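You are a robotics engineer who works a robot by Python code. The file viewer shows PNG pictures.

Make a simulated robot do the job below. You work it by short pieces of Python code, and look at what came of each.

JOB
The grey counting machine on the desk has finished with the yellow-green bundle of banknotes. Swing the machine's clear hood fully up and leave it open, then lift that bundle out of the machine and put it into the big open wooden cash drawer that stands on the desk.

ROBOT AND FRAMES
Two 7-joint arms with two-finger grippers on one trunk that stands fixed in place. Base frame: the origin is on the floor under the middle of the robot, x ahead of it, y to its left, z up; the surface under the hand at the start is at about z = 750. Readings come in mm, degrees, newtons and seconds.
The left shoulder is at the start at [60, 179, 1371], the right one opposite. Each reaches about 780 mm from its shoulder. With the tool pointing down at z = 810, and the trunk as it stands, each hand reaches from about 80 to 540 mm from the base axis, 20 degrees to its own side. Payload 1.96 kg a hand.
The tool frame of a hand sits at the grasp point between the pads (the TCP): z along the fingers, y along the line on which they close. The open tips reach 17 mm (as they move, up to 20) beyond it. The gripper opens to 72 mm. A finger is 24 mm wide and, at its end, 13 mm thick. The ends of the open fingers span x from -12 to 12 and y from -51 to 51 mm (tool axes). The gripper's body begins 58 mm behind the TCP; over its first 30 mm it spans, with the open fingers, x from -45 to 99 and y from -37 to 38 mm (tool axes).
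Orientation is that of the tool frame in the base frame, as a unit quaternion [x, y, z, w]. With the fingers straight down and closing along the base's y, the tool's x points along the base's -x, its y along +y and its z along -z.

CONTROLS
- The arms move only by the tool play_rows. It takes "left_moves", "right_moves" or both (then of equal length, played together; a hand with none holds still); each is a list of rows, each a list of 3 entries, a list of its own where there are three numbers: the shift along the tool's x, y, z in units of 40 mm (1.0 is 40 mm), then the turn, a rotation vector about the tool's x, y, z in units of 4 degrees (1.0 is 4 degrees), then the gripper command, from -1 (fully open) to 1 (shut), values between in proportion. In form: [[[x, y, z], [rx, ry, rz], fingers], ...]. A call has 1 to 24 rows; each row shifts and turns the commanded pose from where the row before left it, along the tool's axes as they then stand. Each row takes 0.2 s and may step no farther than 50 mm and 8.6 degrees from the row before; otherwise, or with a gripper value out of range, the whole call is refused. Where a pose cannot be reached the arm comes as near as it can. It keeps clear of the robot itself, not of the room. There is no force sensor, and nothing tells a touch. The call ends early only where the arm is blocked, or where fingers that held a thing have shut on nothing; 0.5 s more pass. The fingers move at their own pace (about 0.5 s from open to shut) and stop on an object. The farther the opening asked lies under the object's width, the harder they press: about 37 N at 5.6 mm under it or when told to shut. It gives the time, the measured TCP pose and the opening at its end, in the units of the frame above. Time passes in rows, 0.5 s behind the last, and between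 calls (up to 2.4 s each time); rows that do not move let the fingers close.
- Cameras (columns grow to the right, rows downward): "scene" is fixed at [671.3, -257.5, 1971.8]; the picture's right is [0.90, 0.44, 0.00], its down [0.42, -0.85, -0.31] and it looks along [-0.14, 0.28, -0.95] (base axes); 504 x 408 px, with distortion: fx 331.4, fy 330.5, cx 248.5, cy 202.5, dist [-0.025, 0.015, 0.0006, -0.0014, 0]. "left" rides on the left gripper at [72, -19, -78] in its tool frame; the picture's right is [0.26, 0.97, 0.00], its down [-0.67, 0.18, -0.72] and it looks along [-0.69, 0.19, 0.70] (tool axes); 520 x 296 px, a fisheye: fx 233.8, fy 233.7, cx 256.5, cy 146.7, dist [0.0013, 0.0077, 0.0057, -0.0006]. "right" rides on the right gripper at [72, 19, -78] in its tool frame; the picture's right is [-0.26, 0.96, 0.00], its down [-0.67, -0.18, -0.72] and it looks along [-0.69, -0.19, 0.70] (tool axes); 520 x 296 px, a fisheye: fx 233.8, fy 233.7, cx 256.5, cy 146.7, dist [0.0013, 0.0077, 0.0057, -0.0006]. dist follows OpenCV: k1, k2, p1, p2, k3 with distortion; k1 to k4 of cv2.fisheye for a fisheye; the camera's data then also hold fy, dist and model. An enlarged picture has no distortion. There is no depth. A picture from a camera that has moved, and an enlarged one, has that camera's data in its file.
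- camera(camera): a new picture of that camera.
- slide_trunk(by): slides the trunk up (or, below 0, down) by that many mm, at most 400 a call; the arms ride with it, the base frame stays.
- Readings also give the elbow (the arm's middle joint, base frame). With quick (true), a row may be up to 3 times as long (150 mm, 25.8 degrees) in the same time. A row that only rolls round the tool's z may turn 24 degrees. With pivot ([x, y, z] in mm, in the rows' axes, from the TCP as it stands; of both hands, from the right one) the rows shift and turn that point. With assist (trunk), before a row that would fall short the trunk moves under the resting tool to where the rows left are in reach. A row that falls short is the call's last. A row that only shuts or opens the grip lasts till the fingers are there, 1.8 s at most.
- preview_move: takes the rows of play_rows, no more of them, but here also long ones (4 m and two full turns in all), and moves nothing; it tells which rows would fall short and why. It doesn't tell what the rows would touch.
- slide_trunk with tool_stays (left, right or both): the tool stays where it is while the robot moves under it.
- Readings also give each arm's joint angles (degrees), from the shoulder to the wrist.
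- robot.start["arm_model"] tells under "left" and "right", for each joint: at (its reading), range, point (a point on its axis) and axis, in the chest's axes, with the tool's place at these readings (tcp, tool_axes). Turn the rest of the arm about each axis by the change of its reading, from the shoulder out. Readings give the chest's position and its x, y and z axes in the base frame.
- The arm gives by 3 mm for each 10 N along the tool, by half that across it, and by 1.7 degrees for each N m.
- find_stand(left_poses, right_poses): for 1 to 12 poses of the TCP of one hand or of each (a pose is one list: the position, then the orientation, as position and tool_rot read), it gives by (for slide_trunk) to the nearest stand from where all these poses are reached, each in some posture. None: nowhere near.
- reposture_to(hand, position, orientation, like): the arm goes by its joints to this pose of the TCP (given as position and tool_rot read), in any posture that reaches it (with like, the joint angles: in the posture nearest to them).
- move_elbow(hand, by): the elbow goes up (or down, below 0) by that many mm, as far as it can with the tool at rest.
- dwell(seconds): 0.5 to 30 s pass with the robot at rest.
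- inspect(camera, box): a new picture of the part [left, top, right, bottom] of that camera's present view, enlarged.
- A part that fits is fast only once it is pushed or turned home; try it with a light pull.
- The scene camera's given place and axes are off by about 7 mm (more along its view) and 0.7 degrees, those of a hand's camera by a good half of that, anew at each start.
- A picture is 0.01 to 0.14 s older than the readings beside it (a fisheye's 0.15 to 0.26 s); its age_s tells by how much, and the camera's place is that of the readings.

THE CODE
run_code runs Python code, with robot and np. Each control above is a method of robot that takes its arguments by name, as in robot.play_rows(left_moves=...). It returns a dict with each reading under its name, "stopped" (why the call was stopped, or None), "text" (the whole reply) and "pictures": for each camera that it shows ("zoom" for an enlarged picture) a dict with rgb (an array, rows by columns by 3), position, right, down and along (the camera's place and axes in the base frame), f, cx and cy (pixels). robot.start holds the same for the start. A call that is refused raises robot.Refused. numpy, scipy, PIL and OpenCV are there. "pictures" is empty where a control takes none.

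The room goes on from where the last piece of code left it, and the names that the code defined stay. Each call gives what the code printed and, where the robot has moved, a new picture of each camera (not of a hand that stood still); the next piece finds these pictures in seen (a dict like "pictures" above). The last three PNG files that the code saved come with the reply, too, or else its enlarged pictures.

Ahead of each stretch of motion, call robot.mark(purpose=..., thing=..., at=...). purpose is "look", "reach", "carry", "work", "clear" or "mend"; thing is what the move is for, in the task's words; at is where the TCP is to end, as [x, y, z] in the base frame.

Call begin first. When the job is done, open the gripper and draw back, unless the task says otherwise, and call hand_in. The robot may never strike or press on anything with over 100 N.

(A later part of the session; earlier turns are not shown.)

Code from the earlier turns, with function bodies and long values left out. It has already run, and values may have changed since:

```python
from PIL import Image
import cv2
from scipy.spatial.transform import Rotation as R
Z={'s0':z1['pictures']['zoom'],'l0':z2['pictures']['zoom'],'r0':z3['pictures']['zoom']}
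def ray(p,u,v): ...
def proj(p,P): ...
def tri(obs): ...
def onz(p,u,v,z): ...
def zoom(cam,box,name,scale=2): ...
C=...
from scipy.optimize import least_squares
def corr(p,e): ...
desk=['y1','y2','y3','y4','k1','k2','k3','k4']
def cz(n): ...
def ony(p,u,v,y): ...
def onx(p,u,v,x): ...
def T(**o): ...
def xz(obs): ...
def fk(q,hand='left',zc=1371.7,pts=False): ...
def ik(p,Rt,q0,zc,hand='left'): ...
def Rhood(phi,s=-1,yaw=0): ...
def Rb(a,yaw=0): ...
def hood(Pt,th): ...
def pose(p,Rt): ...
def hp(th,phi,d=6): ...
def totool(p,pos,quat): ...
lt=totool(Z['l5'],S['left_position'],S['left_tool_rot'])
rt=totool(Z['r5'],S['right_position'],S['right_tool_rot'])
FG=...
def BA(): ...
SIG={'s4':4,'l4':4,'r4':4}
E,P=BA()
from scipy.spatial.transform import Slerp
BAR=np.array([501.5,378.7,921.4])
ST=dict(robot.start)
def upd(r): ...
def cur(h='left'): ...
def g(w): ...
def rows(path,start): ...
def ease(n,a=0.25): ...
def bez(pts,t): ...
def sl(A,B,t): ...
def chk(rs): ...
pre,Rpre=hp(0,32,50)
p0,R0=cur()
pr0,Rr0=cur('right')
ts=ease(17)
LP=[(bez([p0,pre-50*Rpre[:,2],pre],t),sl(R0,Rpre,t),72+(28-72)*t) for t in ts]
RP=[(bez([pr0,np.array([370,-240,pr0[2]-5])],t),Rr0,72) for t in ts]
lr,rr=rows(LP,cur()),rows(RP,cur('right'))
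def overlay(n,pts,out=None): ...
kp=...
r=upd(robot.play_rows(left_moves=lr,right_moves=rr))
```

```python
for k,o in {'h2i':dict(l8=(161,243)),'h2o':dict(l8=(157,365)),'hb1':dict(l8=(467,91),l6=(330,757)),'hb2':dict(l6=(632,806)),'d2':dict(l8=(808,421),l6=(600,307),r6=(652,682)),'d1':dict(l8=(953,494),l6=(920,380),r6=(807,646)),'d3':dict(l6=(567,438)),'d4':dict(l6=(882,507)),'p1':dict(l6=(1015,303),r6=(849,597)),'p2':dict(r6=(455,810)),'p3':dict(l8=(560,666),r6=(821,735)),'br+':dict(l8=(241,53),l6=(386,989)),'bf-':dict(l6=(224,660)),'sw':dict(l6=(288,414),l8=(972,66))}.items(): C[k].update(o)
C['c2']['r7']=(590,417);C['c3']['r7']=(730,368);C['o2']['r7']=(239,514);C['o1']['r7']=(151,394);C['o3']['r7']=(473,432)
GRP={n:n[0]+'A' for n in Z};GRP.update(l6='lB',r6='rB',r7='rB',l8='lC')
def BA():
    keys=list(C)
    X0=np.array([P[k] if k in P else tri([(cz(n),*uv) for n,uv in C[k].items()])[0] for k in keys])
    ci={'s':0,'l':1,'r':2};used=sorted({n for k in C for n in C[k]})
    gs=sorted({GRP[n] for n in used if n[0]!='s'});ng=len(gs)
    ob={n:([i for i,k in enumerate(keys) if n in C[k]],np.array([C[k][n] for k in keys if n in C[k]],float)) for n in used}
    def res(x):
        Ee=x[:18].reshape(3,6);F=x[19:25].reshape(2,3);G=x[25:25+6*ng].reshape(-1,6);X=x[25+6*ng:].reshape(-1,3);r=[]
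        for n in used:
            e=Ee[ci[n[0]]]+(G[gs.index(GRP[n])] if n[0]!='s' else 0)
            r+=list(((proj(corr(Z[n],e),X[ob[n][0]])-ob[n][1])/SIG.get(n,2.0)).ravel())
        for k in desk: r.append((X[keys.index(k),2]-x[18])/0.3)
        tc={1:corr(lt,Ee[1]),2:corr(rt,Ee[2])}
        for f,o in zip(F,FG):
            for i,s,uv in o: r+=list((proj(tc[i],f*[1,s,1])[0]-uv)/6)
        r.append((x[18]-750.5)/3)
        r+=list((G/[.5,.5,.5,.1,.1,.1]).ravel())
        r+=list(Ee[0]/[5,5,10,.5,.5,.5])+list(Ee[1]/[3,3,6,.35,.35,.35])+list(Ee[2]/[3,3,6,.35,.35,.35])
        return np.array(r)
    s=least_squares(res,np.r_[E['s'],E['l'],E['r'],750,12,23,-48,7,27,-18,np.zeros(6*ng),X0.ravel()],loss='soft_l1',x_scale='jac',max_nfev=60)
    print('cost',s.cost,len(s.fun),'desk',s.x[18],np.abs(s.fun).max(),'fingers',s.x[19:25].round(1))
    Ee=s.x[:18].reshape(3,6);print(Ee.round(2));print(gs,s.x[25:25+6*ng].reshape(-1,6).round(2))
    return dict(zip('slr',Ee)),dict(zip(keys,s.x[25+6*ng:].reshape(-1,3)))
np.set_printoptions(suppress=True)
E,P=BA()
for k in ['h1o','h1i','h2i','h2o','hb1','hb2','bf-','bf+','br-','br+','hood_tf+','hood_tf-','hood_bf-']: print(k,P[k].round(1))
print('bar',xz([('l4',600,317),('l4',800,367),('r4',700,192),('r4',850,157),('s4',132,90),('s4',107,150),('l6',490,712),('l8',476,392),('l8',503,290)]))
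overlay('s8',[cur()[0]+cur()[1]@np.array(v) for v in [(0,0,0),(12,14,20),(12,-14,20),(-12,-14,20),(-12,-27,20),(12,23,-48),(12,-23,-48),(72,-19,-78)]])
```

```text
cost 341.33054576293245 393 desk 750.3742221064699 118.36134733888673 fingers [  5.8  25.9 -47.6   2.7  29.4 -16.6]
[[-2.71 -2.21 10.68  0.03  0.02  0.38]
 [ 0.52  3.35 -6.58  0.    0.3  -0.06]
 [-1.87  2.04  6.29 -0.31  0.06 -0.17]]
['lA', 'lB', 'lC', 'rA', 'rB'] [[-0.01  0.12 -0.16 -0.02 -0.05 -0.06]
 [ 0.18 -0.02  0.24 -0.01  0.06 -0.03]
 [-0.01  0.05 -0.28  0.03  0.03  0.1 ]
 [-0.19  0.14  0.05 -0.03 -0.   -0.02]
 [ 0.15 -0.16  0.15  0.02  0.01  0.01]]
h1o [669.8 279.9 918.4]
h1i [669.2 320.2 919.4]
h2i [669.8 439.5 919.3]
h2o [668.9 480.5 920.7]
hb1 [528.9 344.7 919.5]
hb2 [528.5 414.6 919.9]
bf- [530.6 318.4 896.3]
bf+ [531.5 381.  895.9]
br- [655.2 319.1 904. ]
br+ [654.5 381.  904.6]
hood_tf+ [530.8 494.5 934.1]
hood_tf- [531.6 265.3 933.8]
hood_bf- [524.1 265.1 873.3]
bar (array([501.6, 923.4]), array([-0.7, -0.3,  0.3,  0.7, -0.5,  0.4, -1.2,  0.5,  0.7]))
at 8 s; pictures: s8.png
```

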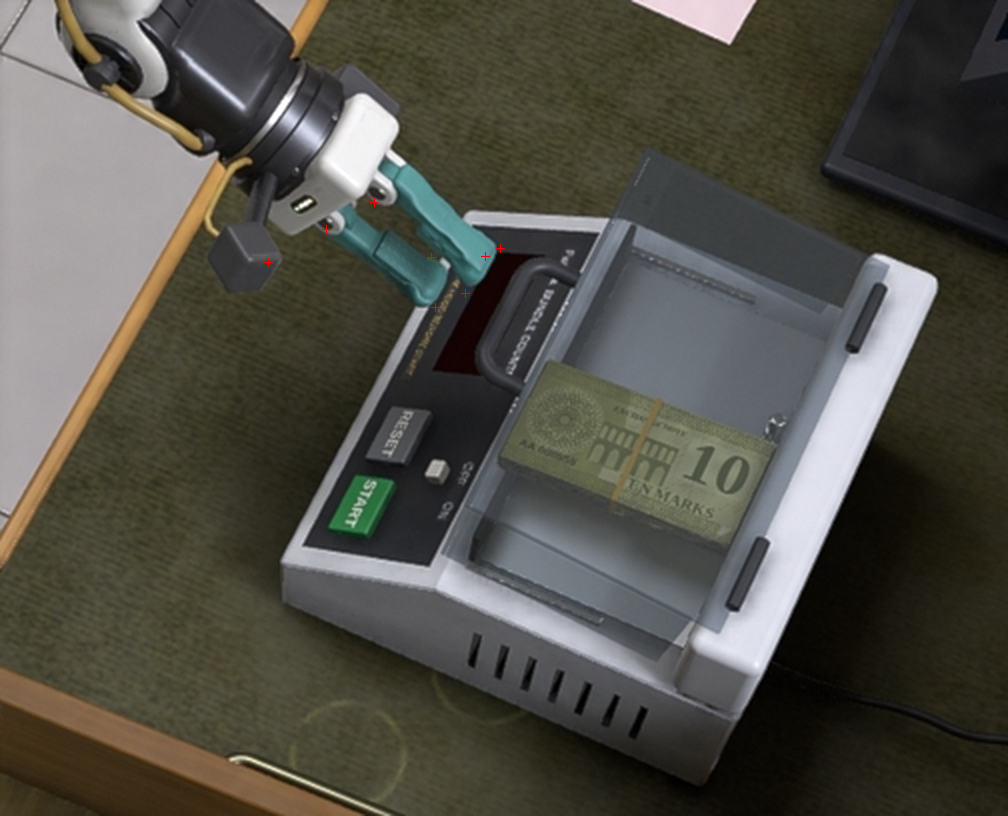

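```python
for k in C:
    for n,uv in C[k].items():
        e=proj(cz(n),P[k])[0]-uv
        if np.linalg.norm(e)>5: print(k,n,e.round(1))
```

```text
d1 l8 [-185.6  237.1]
d2 l8 [143.5  68.3]
bf- l4 [-5.5 -0.2]
bf+ l4 [-6.2  1.1]
br+ l4 [-5.2 -0.3]
ros r4 [-5.3  0.9]
at 8 s; pictures: none, as the robot has not moved
```

```python
del C['d1']['l8'];C['d2']['l8']=(953,494);C['d3']['l8']=(808,421)
E,P=BA()
for k in ['h1o','h1i','h2i','h2o','hb1','hb2','bf-','bf+','br-','br+','hood_tf+','hood_tf-','hood_bf-']: print(k,P[k].round(1))
b=xz([('l4',600,317),('l4',800,367),('r4',700,192),('r4',850,157),('s4',132,90),('s4',107,150),('l6',490,712),('l8',476,392),('l8',503,290)]);print(b)
H=np.mean([P[k] for k in ['h1o','h1i','h2i','h2o']],0);BAR=np.array([b[0][0],H[1],b[0][1]]);print(H,BAR)
p0,R0=cur();print('bar in tool',R0.T@(BAR-p0))
def phi(th): return float(np.interp(th,[0,45,85,100,110,120],[32,46,46,42,36,30]))
LP=[(*hp(0,32,6),15)]+[(*hp(th,phi(th)),15) for th in range(6,121,6)]
print(robot.preview_move(left_moves=rows(LP,cur()))['text'])
```

```text
cost 26.0215881018379 393 desk 752.0184198060822 1.6471629465859792 fingers [  5.9  26.1 -47.9   2.7  29.6 -16.7]
[[-2.15 -2.84 12.03  0.05 -0.06  0.42]
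 [ 0.51  3.47 -7.15  0.04  0.3  -0.11]
 [-1.86  2.14  5.55 -0.25  0.05 -0.18]]
['lA', 'lB', 'lC', 'rA', 'rB'] [[-0.07  0.11 -0.23 -0.01 -0.06 -0.01]
 [ 0.11  0.02  0.11 -0.02  0.05 -0.01]
 [ 0.13  0.   -0.03  0.03  0.04  0.01]
 [-0.11  0.11  0.11 -0.03 -0.01 -0.02]
 [ 0.13 -0.11  0.04  0.02  0.02  0.02]]
h1o [668.2 279.6 919.4]
h1i [667.6 319.8 920.3]
h2i [668.3 438.8 920.1]
h2o [667.5 479.7 921.4]
hb1 [527.8 344.3 920.4]
hb2 [527.3 414.1 920.9]
bf- [529.3 318.1 897.4]
bf+ [530.2 380.5 897. ]
br- [653.6 318.7 905. ]
br+ [653.  380.5 905.5]
hood_tf+ [529.6 493.8 935.1]
hood_tf- [530.3 265.1 934.9]
hood_bf- [522.8 264.8 874.5]
(array([500.4, 924.5]), array([-0.5, -0.2,  0.2,  0.7, -0.6,  0.4, -1.3,  0.5,  0.7]))
[667.88939465 379.49109966 920.31526721] [500.4        379.49109966 924.5       ]
bar in tool [-1.96039201 -1.68292789 46.3269107 ]
every row is in reach
at 8 s; pictures: scene
```

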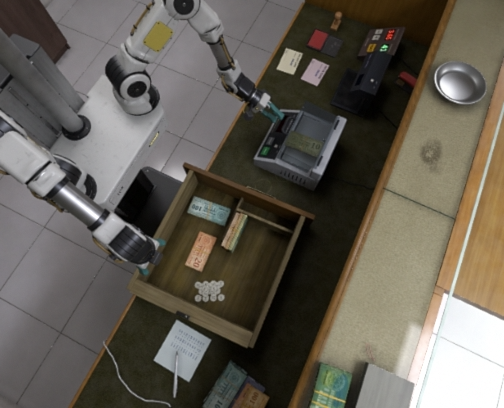

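```python
H=np.array([668.2,379.5,919.8]);BAR=np.array([500.6,379.5,924.1])
pg,Rg=hp(0,32,5);p0,R0=cur()
robot.mark(purpose='reach',thing="handle of the machine's clear hood",at=pg.round().tolist())
LP=[(bez([p0,pg],t),sl(R0,Rg,t),w) for t,w in zip([.3,.62,.87,1,1],[28,28,24,14,14])]
r=upd(robot.play_rows(left_moves=rows(LP,cur())));print(r['text']);print(pg)
zoom('left',[180,30,330,180],'l9');overlay('l9',[BAR+[0,y,0] for y in (-20,-10,0,10,20)]+[P['hb1']])
zoom('scene',[250,90,320,150],'s9')
```

```text
t: 8.9
left_position: [495.6, 379.4, 927.6]
left_tool_rot: [0.62, -0.617, 0.344, -0.342]
left_grip_width: 14.1
left_joint angles: [55.0, 49.5, 19.7, 117.0, 136.9, 37.0, -90.9]
left_elbow: [199.6, 358.8, 1311.2]
right_position: [369.8, -241.4, 1080.4]
right_tool_rot: [0.0, 1.0, 0.0, -0.001]
right_grip_width: 72.3
right_joint angles: [-8.9, 2.2, -20.9, 125.0, 1.0, 52.8, -12.5]
right_elbow: [104.0, -185.1, 1431.4]
left joints allow a turn about the tool's z of: [110.0, -320.0]
trunk travel left (down, up): [-706.0, 284.0]
chest position: [1.8, 0.8, 1161.4]
chest axes: [[1.0, 0.0, -0.0015], [0.0, 1.0, -0.0007], [0.0015, 0.0007, 1.0]]
[496.35975952 379.5        926.74959632]
at 9 s; pictures: scene, left, l9.png, s9.png
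```

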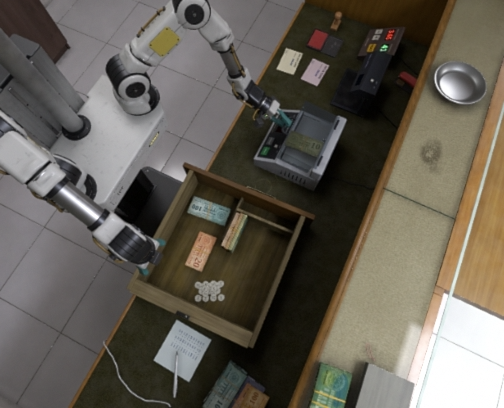

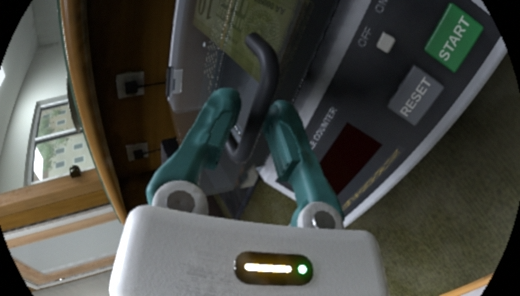

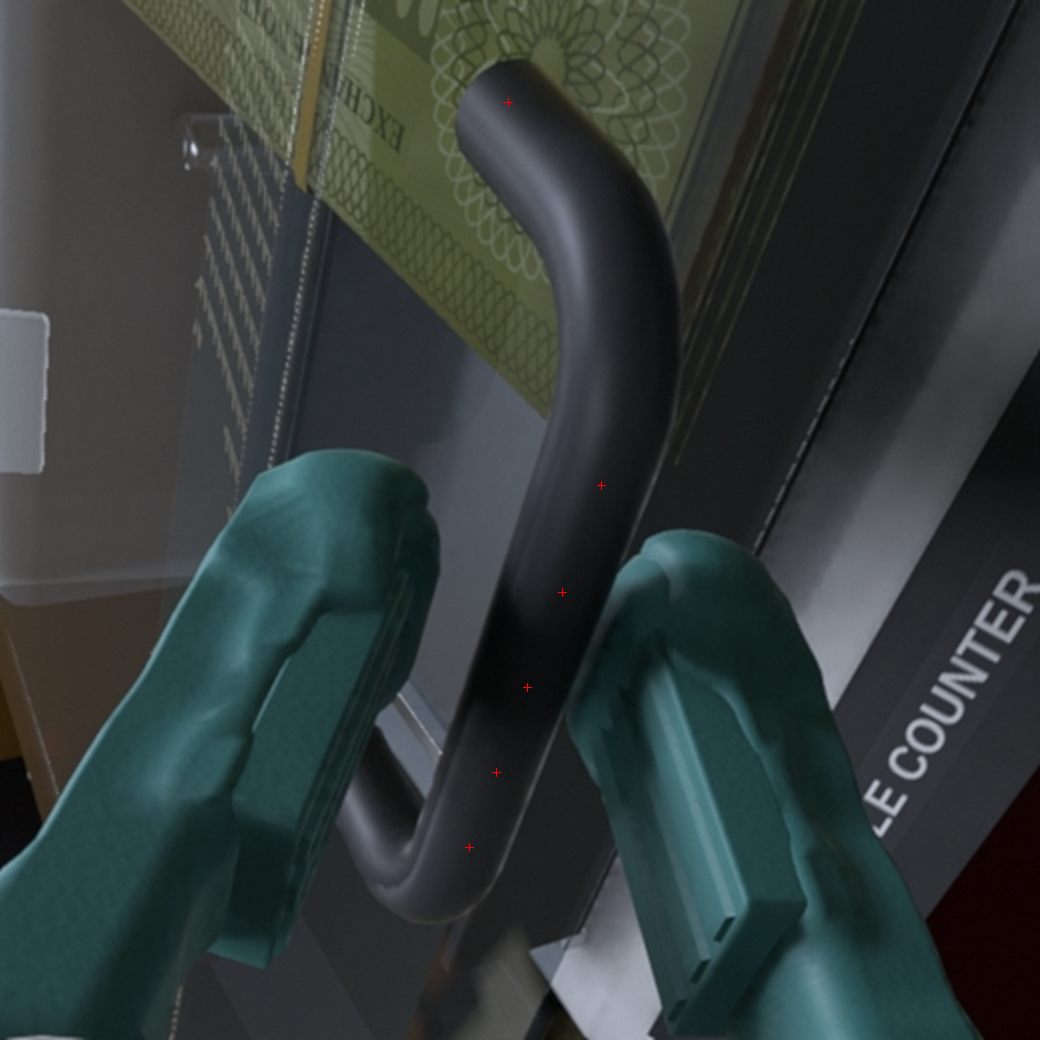

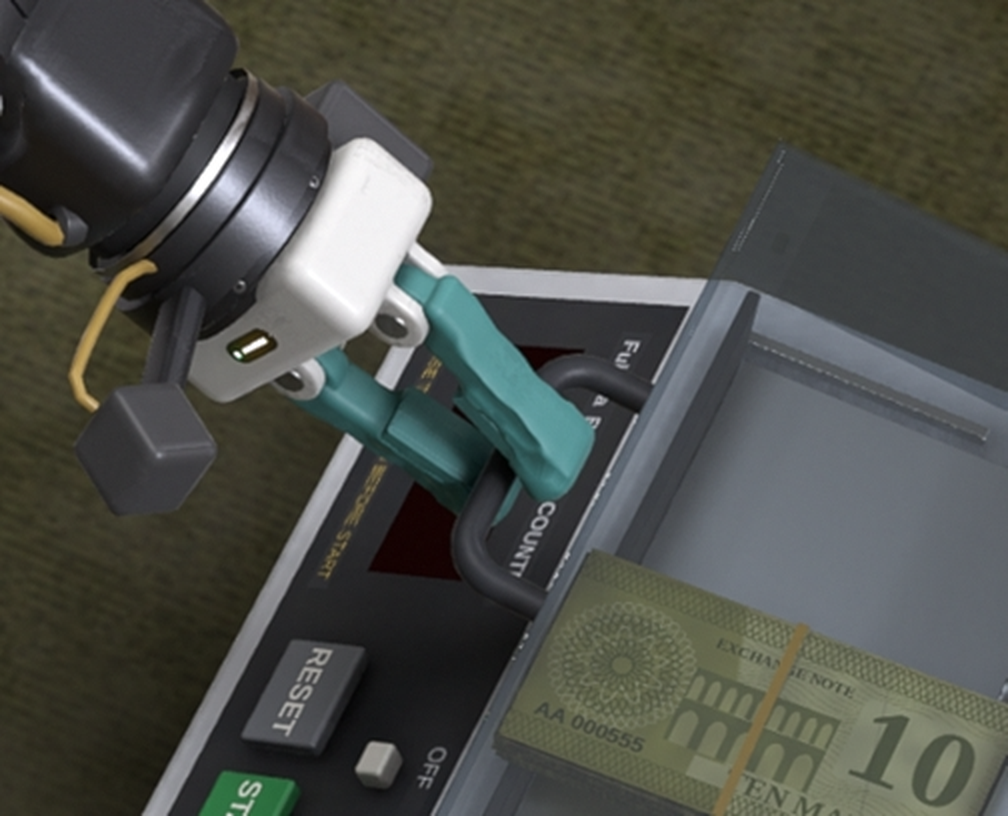

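```python
robot.mark(purpose='work',thing="the machine's clear hood",at=hp(100,phi(100),6)[0].round().tolist())
LP=[(*hp(80*t,phi(80*t),5+t),14) for t in ease(15)]
lr=rows(LP,cur());chk(lr)
r=upd(robot.play_rows(left_moves=lr));print(r['text']);print(LP[-1][0])
def hk(th): return [hood(P[k],th) for k in ['hb1','hb2','hood_tf+','hood_tf-','hood_bf-']]+[hood(BAR+[0,y,0],th) for y in (-20,-10,0,10,20)]+[P[k] for k in ['h1o','h1i','h2i','h2o','bf-','bf+','br-','br+','d1','d2','d3','d4','p1','p2','p3']]
zoom('left',[180,30,330,180],'l10');overlay('l10',hk(80))
zoom('scene',[250,70,375,195],'s10');overlay('s10',hk(80))
```

```text
15 max mm 19.7 max deg 2.1
t: 12.4
left_position: [639.8, 379.1, 1089.2]
left_tool_rot: [-0.656, 0.656, -0.264, 0.265]
left_grip_width: 14.1
left_joint angles: [62.9, 59.9, 66.2, 79.1, 118.5, -31.9, -80.5]
left_elbow: [196.9, 379.3, 1285.3]
right_position: [369.9, -241.3, 1080.4]
right_tool_rot: [0.0, 1.0, 0.0, -0.001]
right_grip_width: 72.3
right_joint angles: [-8.9, 2.1, -20.9, 125.1, 1.0, 52.8, -12.5]
right_elbow: [104.0, -185.1, 1431.4]
left joints allow a turn about the tool's z of: [90.0, -280.0]
trunk travel left (down, up): [-706.0, 284.0]
chest position: [2.2, 0.9, 1161.5]
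chest axes: [[1.0, 0.0, -0.0019], [0.0, 1.0, -0.0008], [0.0019, 0.0008, 1.0]]
[ 639.16328854  379.5        1089.91650537]
at 12 s; pictures: scene, left, l10.png, s10.png
```

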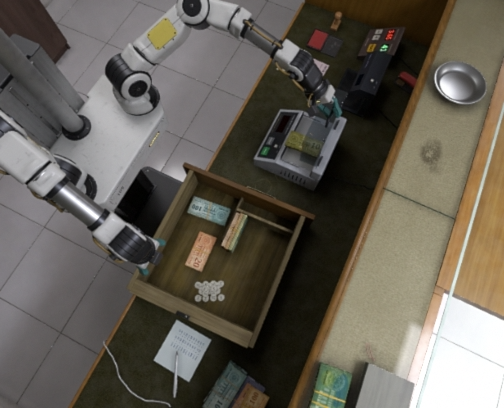

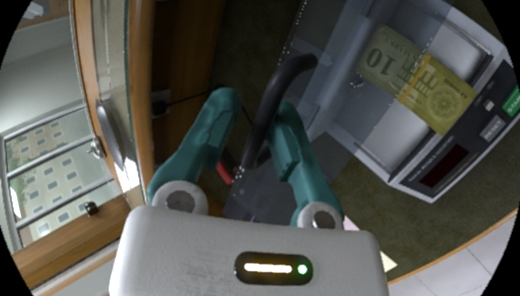

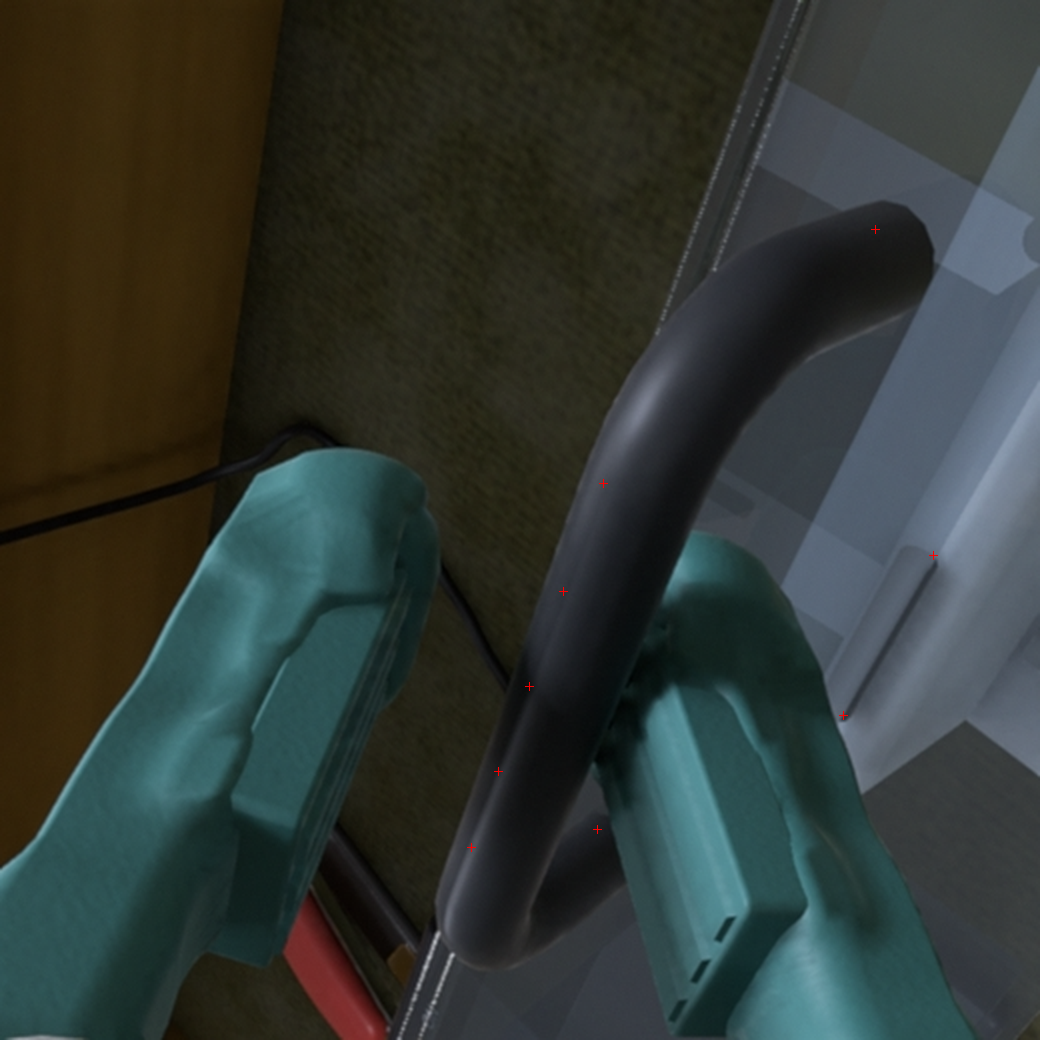

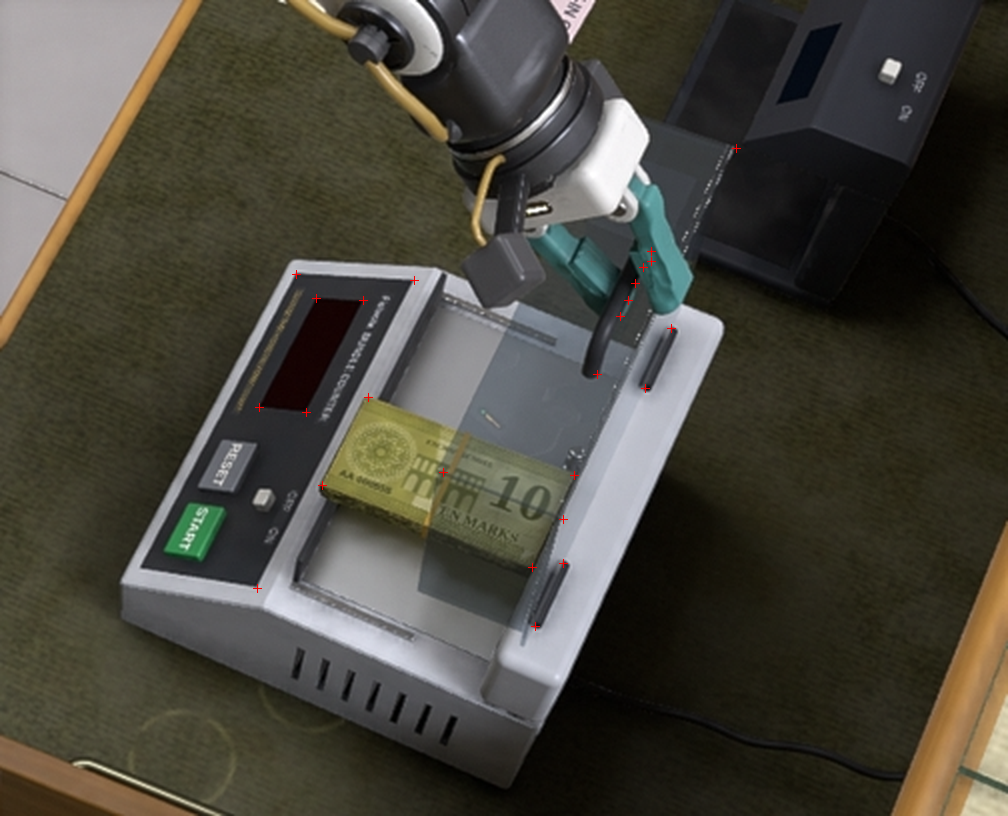

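```python
def panel(): return cv2.cvtColor(robot.inspect(camera='scene',box=[252,130,292,170])['pictures']['zoom']['rgb'],cv2.COLOR_RGB2GRAY).astype(np.float32)
ref=panel();TH=80
def mshift():
    w=np.eye(2,3,dtype=np.float32);cc,w=cv2.findTransformECC(ref,panel(),w,cv2.MOTION_TRANSLATION);return (w[:,2]/2.75).round(2)
def swing(th1,n):
    global TH
    LP=[(*hp(t,phi(t),np.interp(t,[80,100],[6,8])),14) for t in np.linspace(TH,th1,n+1)[1:]]
    r=upd(robot.play_rows(left_moves=rows(LP,cur())));TH=th1
    p,Rm=cur();print(r['stopped'],'err tool',(Rm.T@(p-LP[-1][0])).round(1),'rot',np.degrees(R.from_matrix(LP[-1][1].T@Rm).as_rotvec()).round(2),'w',r['left_grip_width'],r['left_joint angles'],'machine',mshift())
    zoom('left',[180,30,330,180],'l11');overlay('l11',hk(TH))
    zoom('scene',[280,80,375,185],'s11');overlay('s11',hk(TH))
swing(92,4)
```

```text
None err tool [-0.9 -0.2  1.1] rot [ 0.01  0.07 -0.03] w 14.4 [56.6, 64.7, 66.3, 68.7, 118.2, -33.6, -83.6] machine [ 0. -0.]
at 14 s; pictures: scene, left, l11.png, s11.png
```

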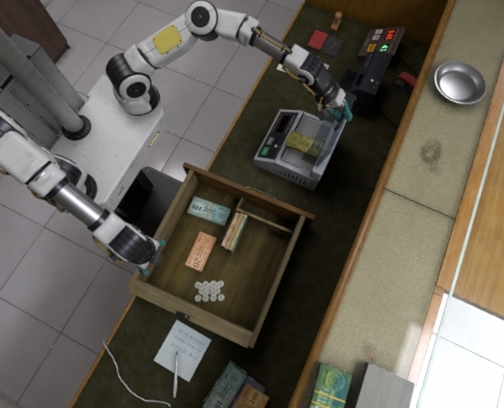

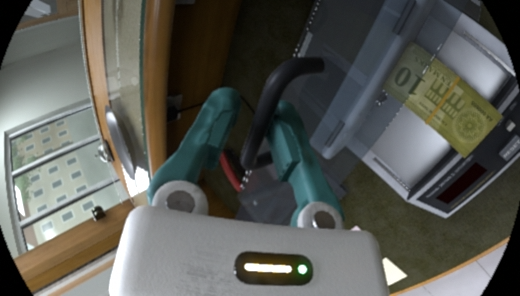

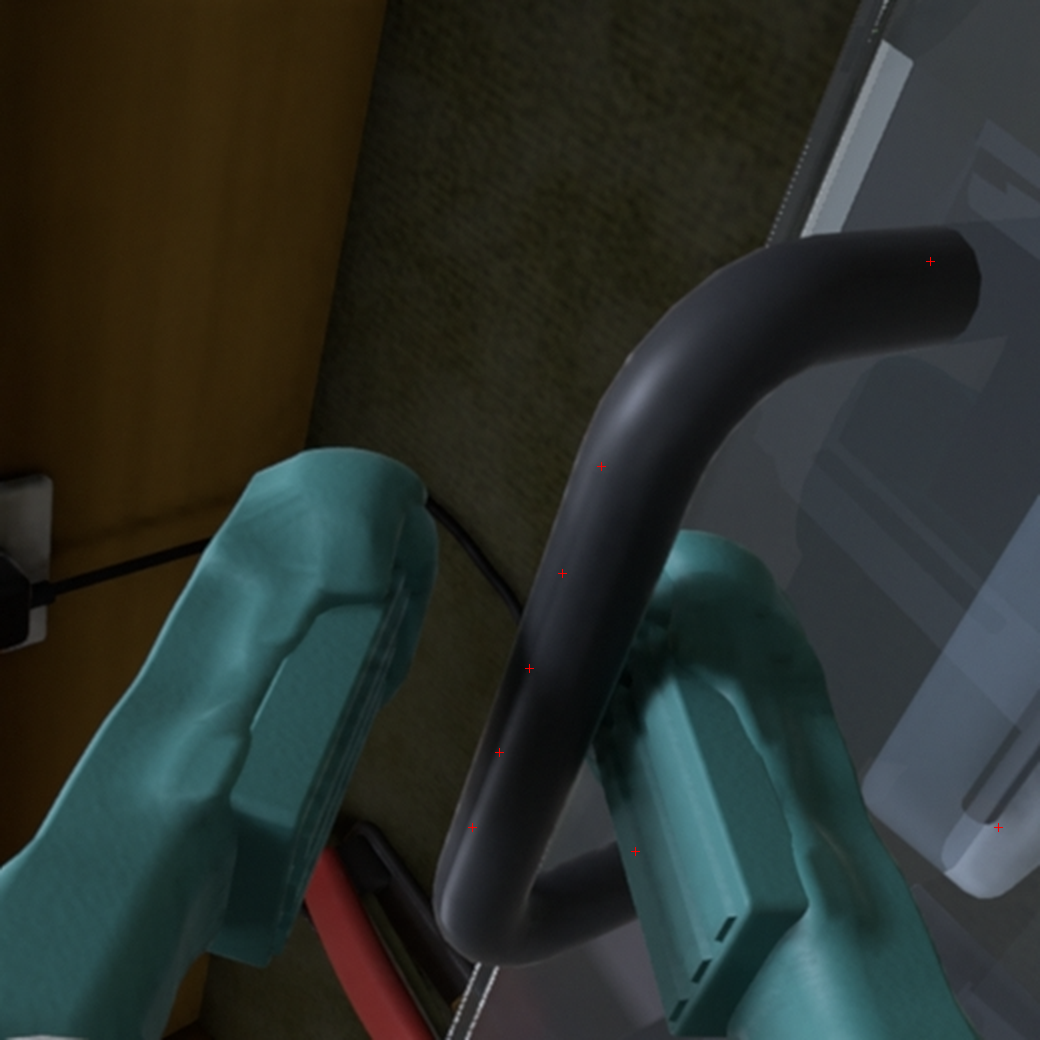

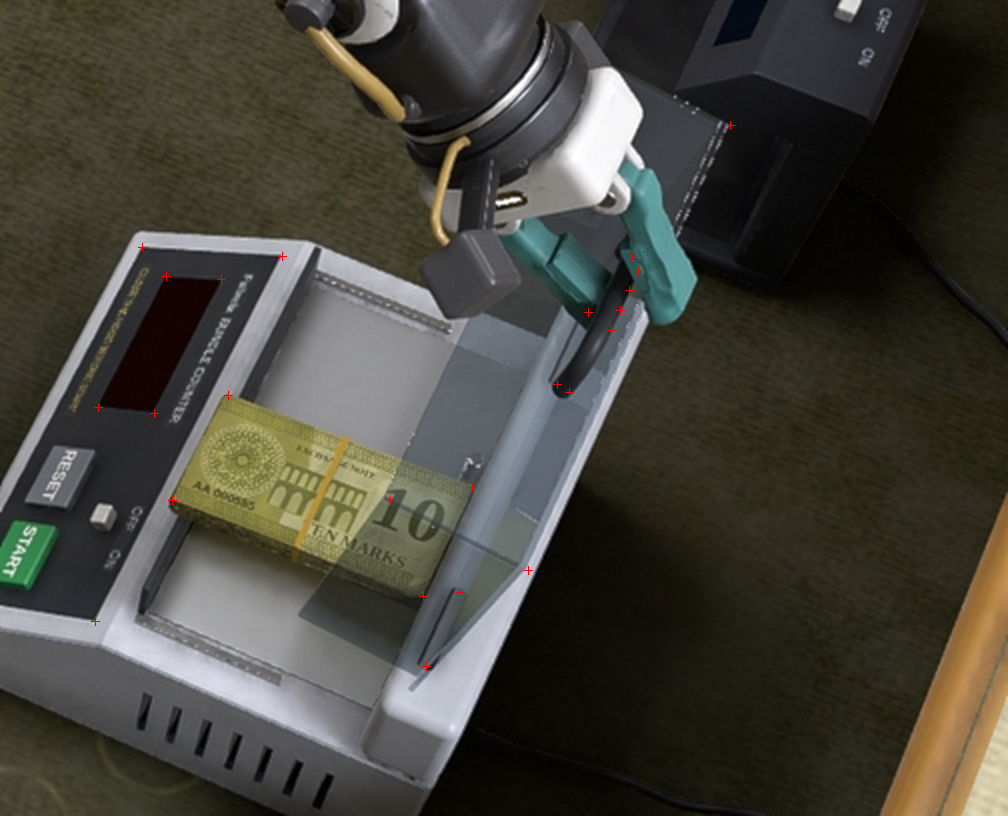

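```python
swing(98,3)
```

```text
None err tool [-1.5  4.2 -5. ] rot [-0.57  0.14  0.12] w 15.6 [54.2, 67.0, 66.2, 64.8, 117.6, -33.4, -85.0] machine [0.01 0.  ]
at 15 s; pictures: scene, left, l11.png, s11.png
```

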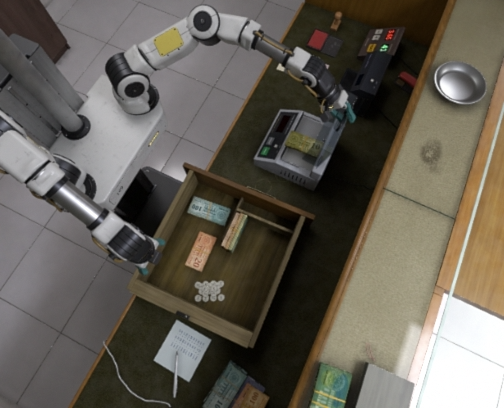

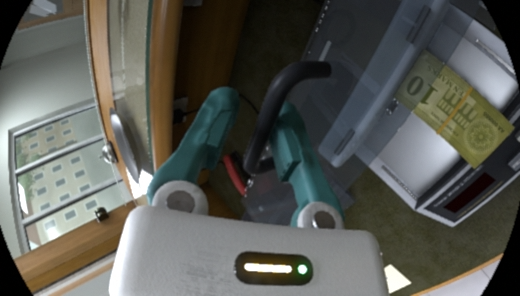

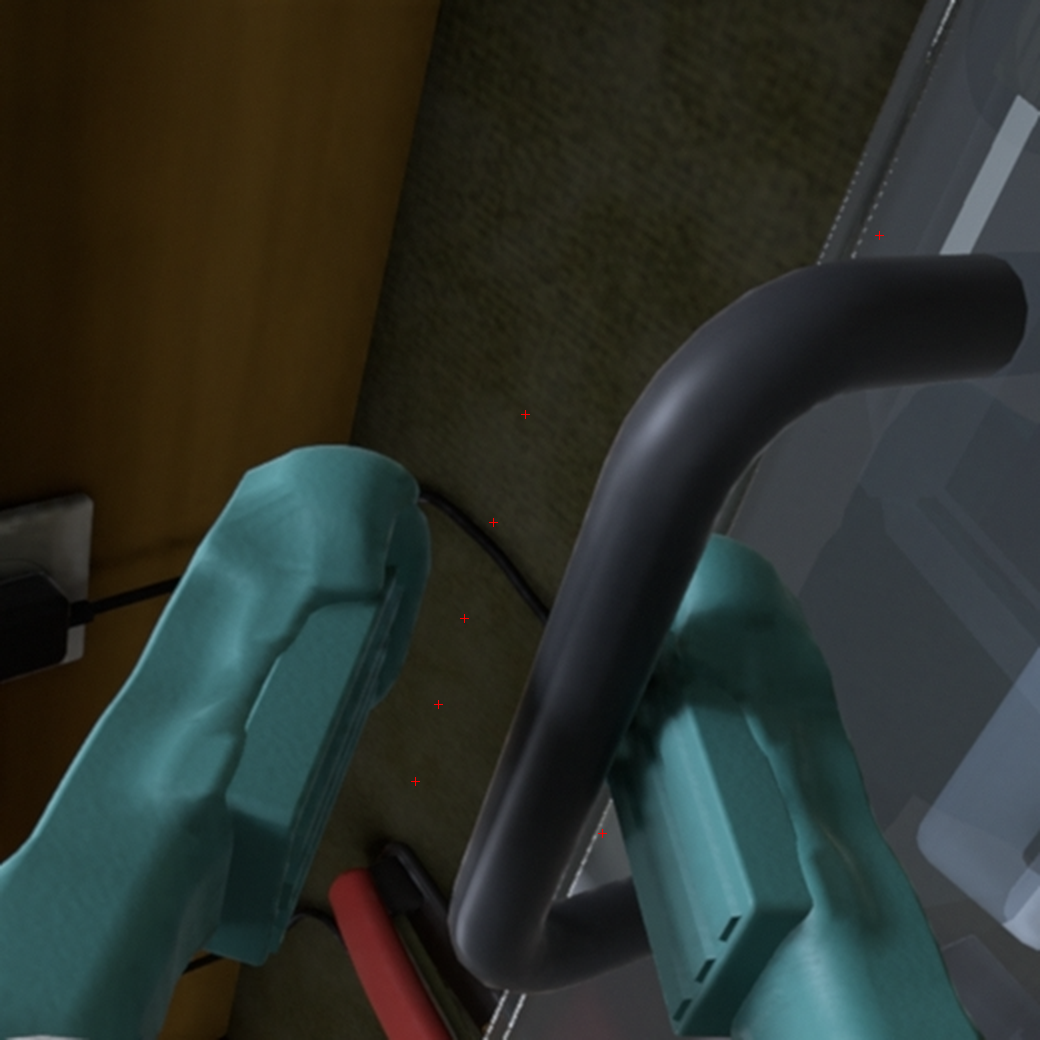

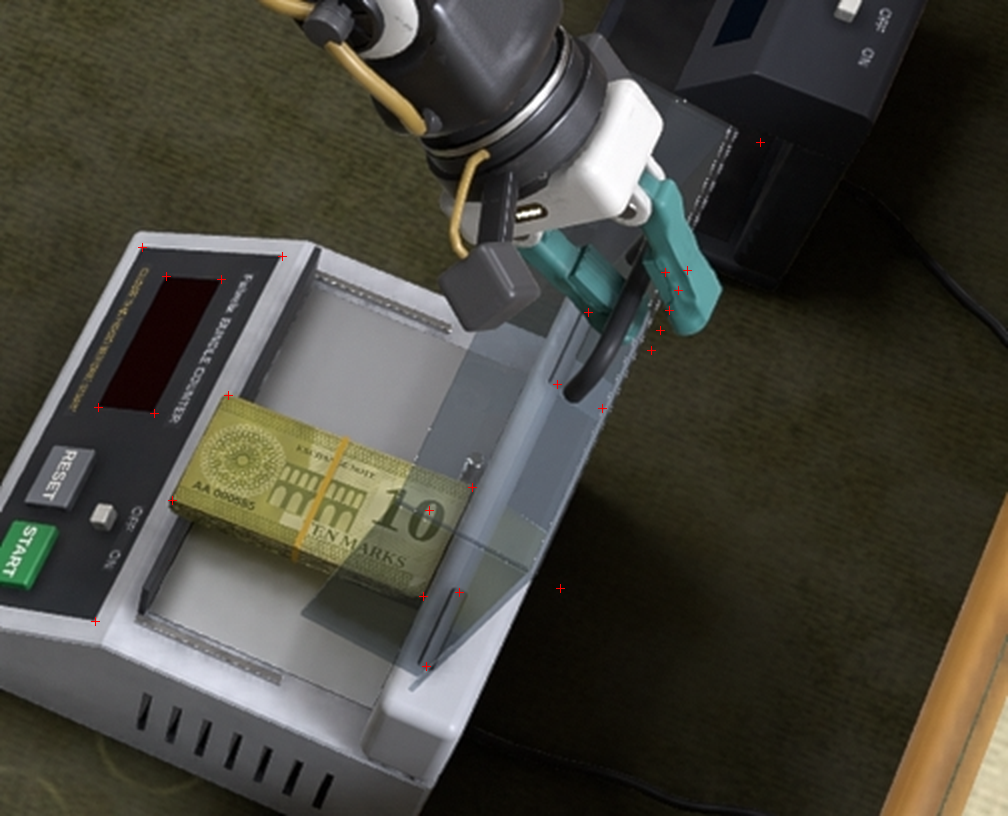

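```python
pq,Rq=hp(91.5,42.5,11);p0,R0=cur()
robot.mark(purpose='clear',thing="the machine's clear hood",at=hp(91.5,42.5,60)[0].round().tolist())
LP=[(bez([p0,pq],t),sl(R0,Rq,t),w) for t,w in [(.6,14),(1,21)]]
r=upd(robot.play_rows(left_moves=rows(LP,cur())));print(r['text']);p,Rm=cur();print((Rm.T@(p-pq)).round(1),mshift())
zoom('left',[180,30,330,180],'l11');overlay('l11',hk(92))
zoom('scene',[280,80,375,185],'s11');overlay('s11',hk(92))
```

```text
t: 15.7
left_position: [675.8, 376.7, 1096.1]
left_tool_rot: [0.647, -0.644, 0.289, -0.289]
left_grip_width: 21.6
left_joint angles: [57.3, 63.6, 65.5, 71.3, 116.3, -30.0, -80.5]
left_elbow: [222.9, 370.1, 1266.9]
right_position: [370.1, -241.2, 1079.8]
right_tool_rot: [0.0, 1.0, 0.0, -0.002]
right_grip_width: 72.3
right_joint angles: [-8.9, 1.9, -20.9, 125.4, 0.9, 52.8, -12.5]
right_elbow: [103.0, -184.1, 1430.2]
left joints allow a turn about the tool's z of: [90.0, -280.0]
trunk travel left (down, up): [-706.0, 284.0]
chest position: [2.9, -0.0, 1161.1]
chest axes: [[1.0, -0.0002, -0.002], [0.0002, 1.0, -0.0008], [0.002, 0.0008, 1.0]]
[ 2.8 -5.7  4.3] [ 0. -0.]
at 16 s; pictures: scene, left, l11.png, s11.png
```

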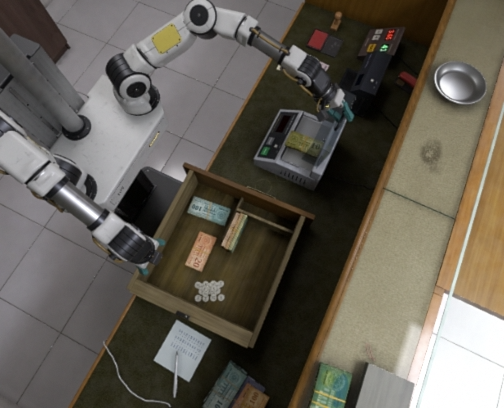

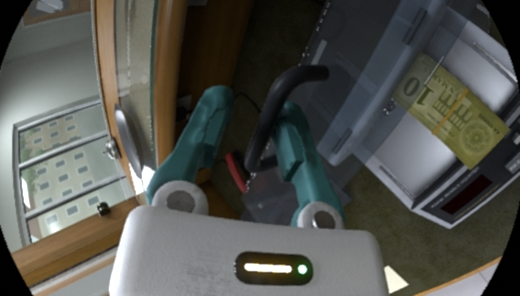

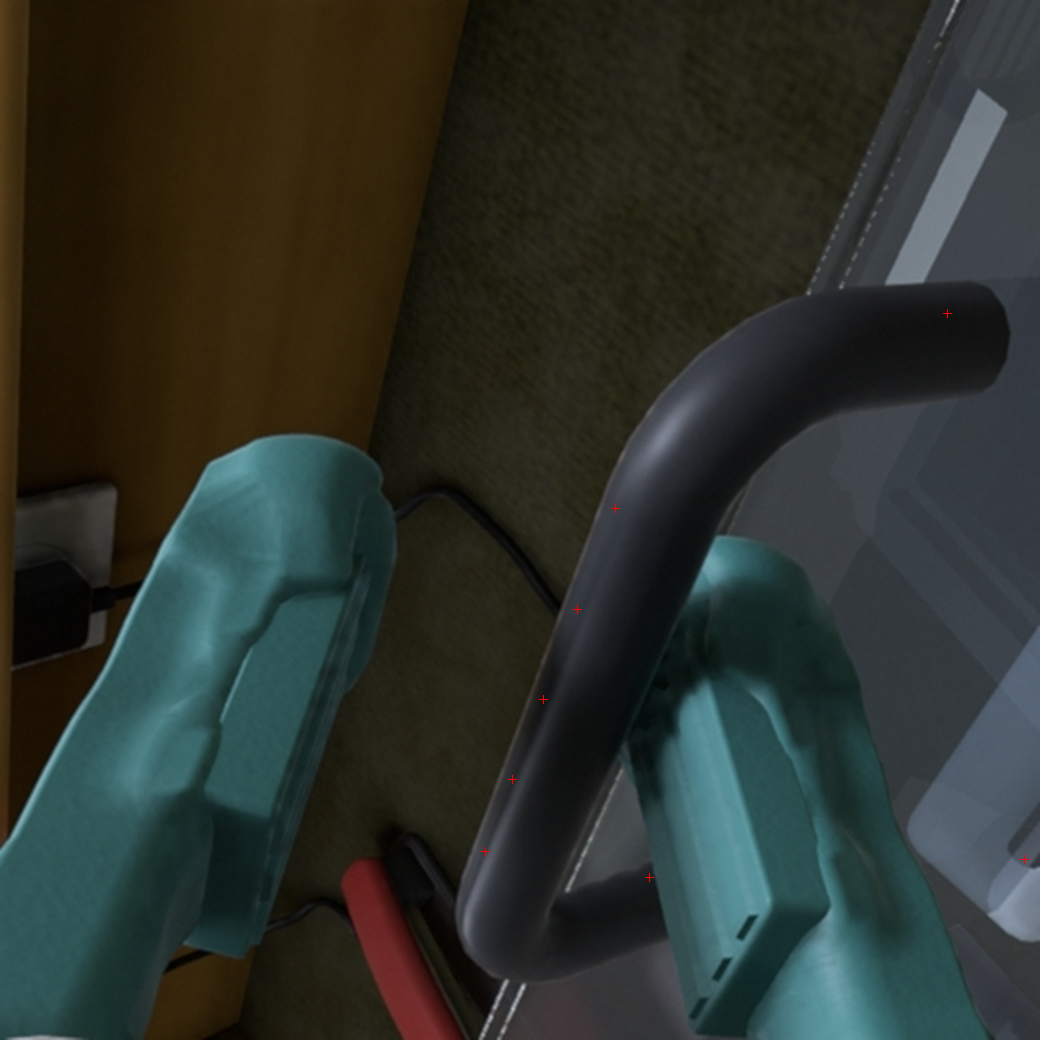

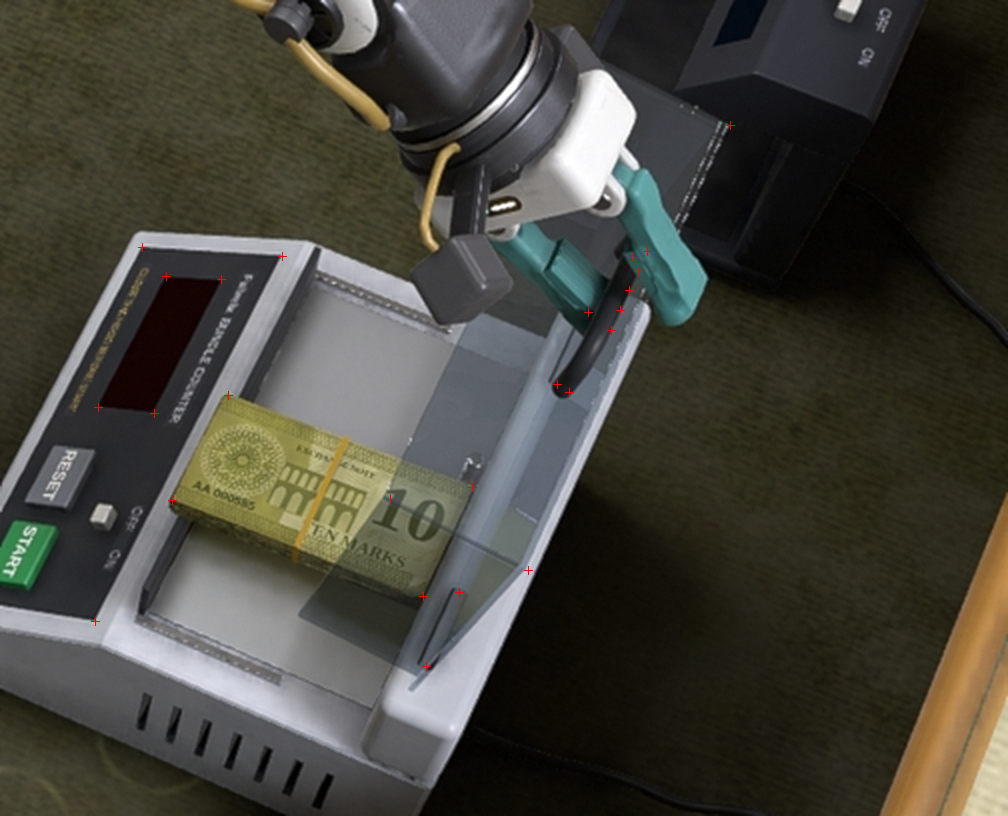

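```python
p0,R0=cur();pq=np.array([665.5,377,1095])
LP=[(pq,R0,21)]
r=upd(robot.play_rows(left_moves=rows(LP,cur())));print(r['left_position'],mshift())
zoom('left',[180,30,330,180],'l11');overlay('l11',hk(90.5))
zoom('scene',[280,80,375,185],'s11');overlay('s11',hk(90.5))
zoom('left',[330,10,520,240],'l12');overlay('l12',hk(90.5))
```

```text
[663.2, 377.5, 1094.1] [ 0. -0.]
at 16 s; pictures: scene, left, l11.png, s11.png, l12.png
```

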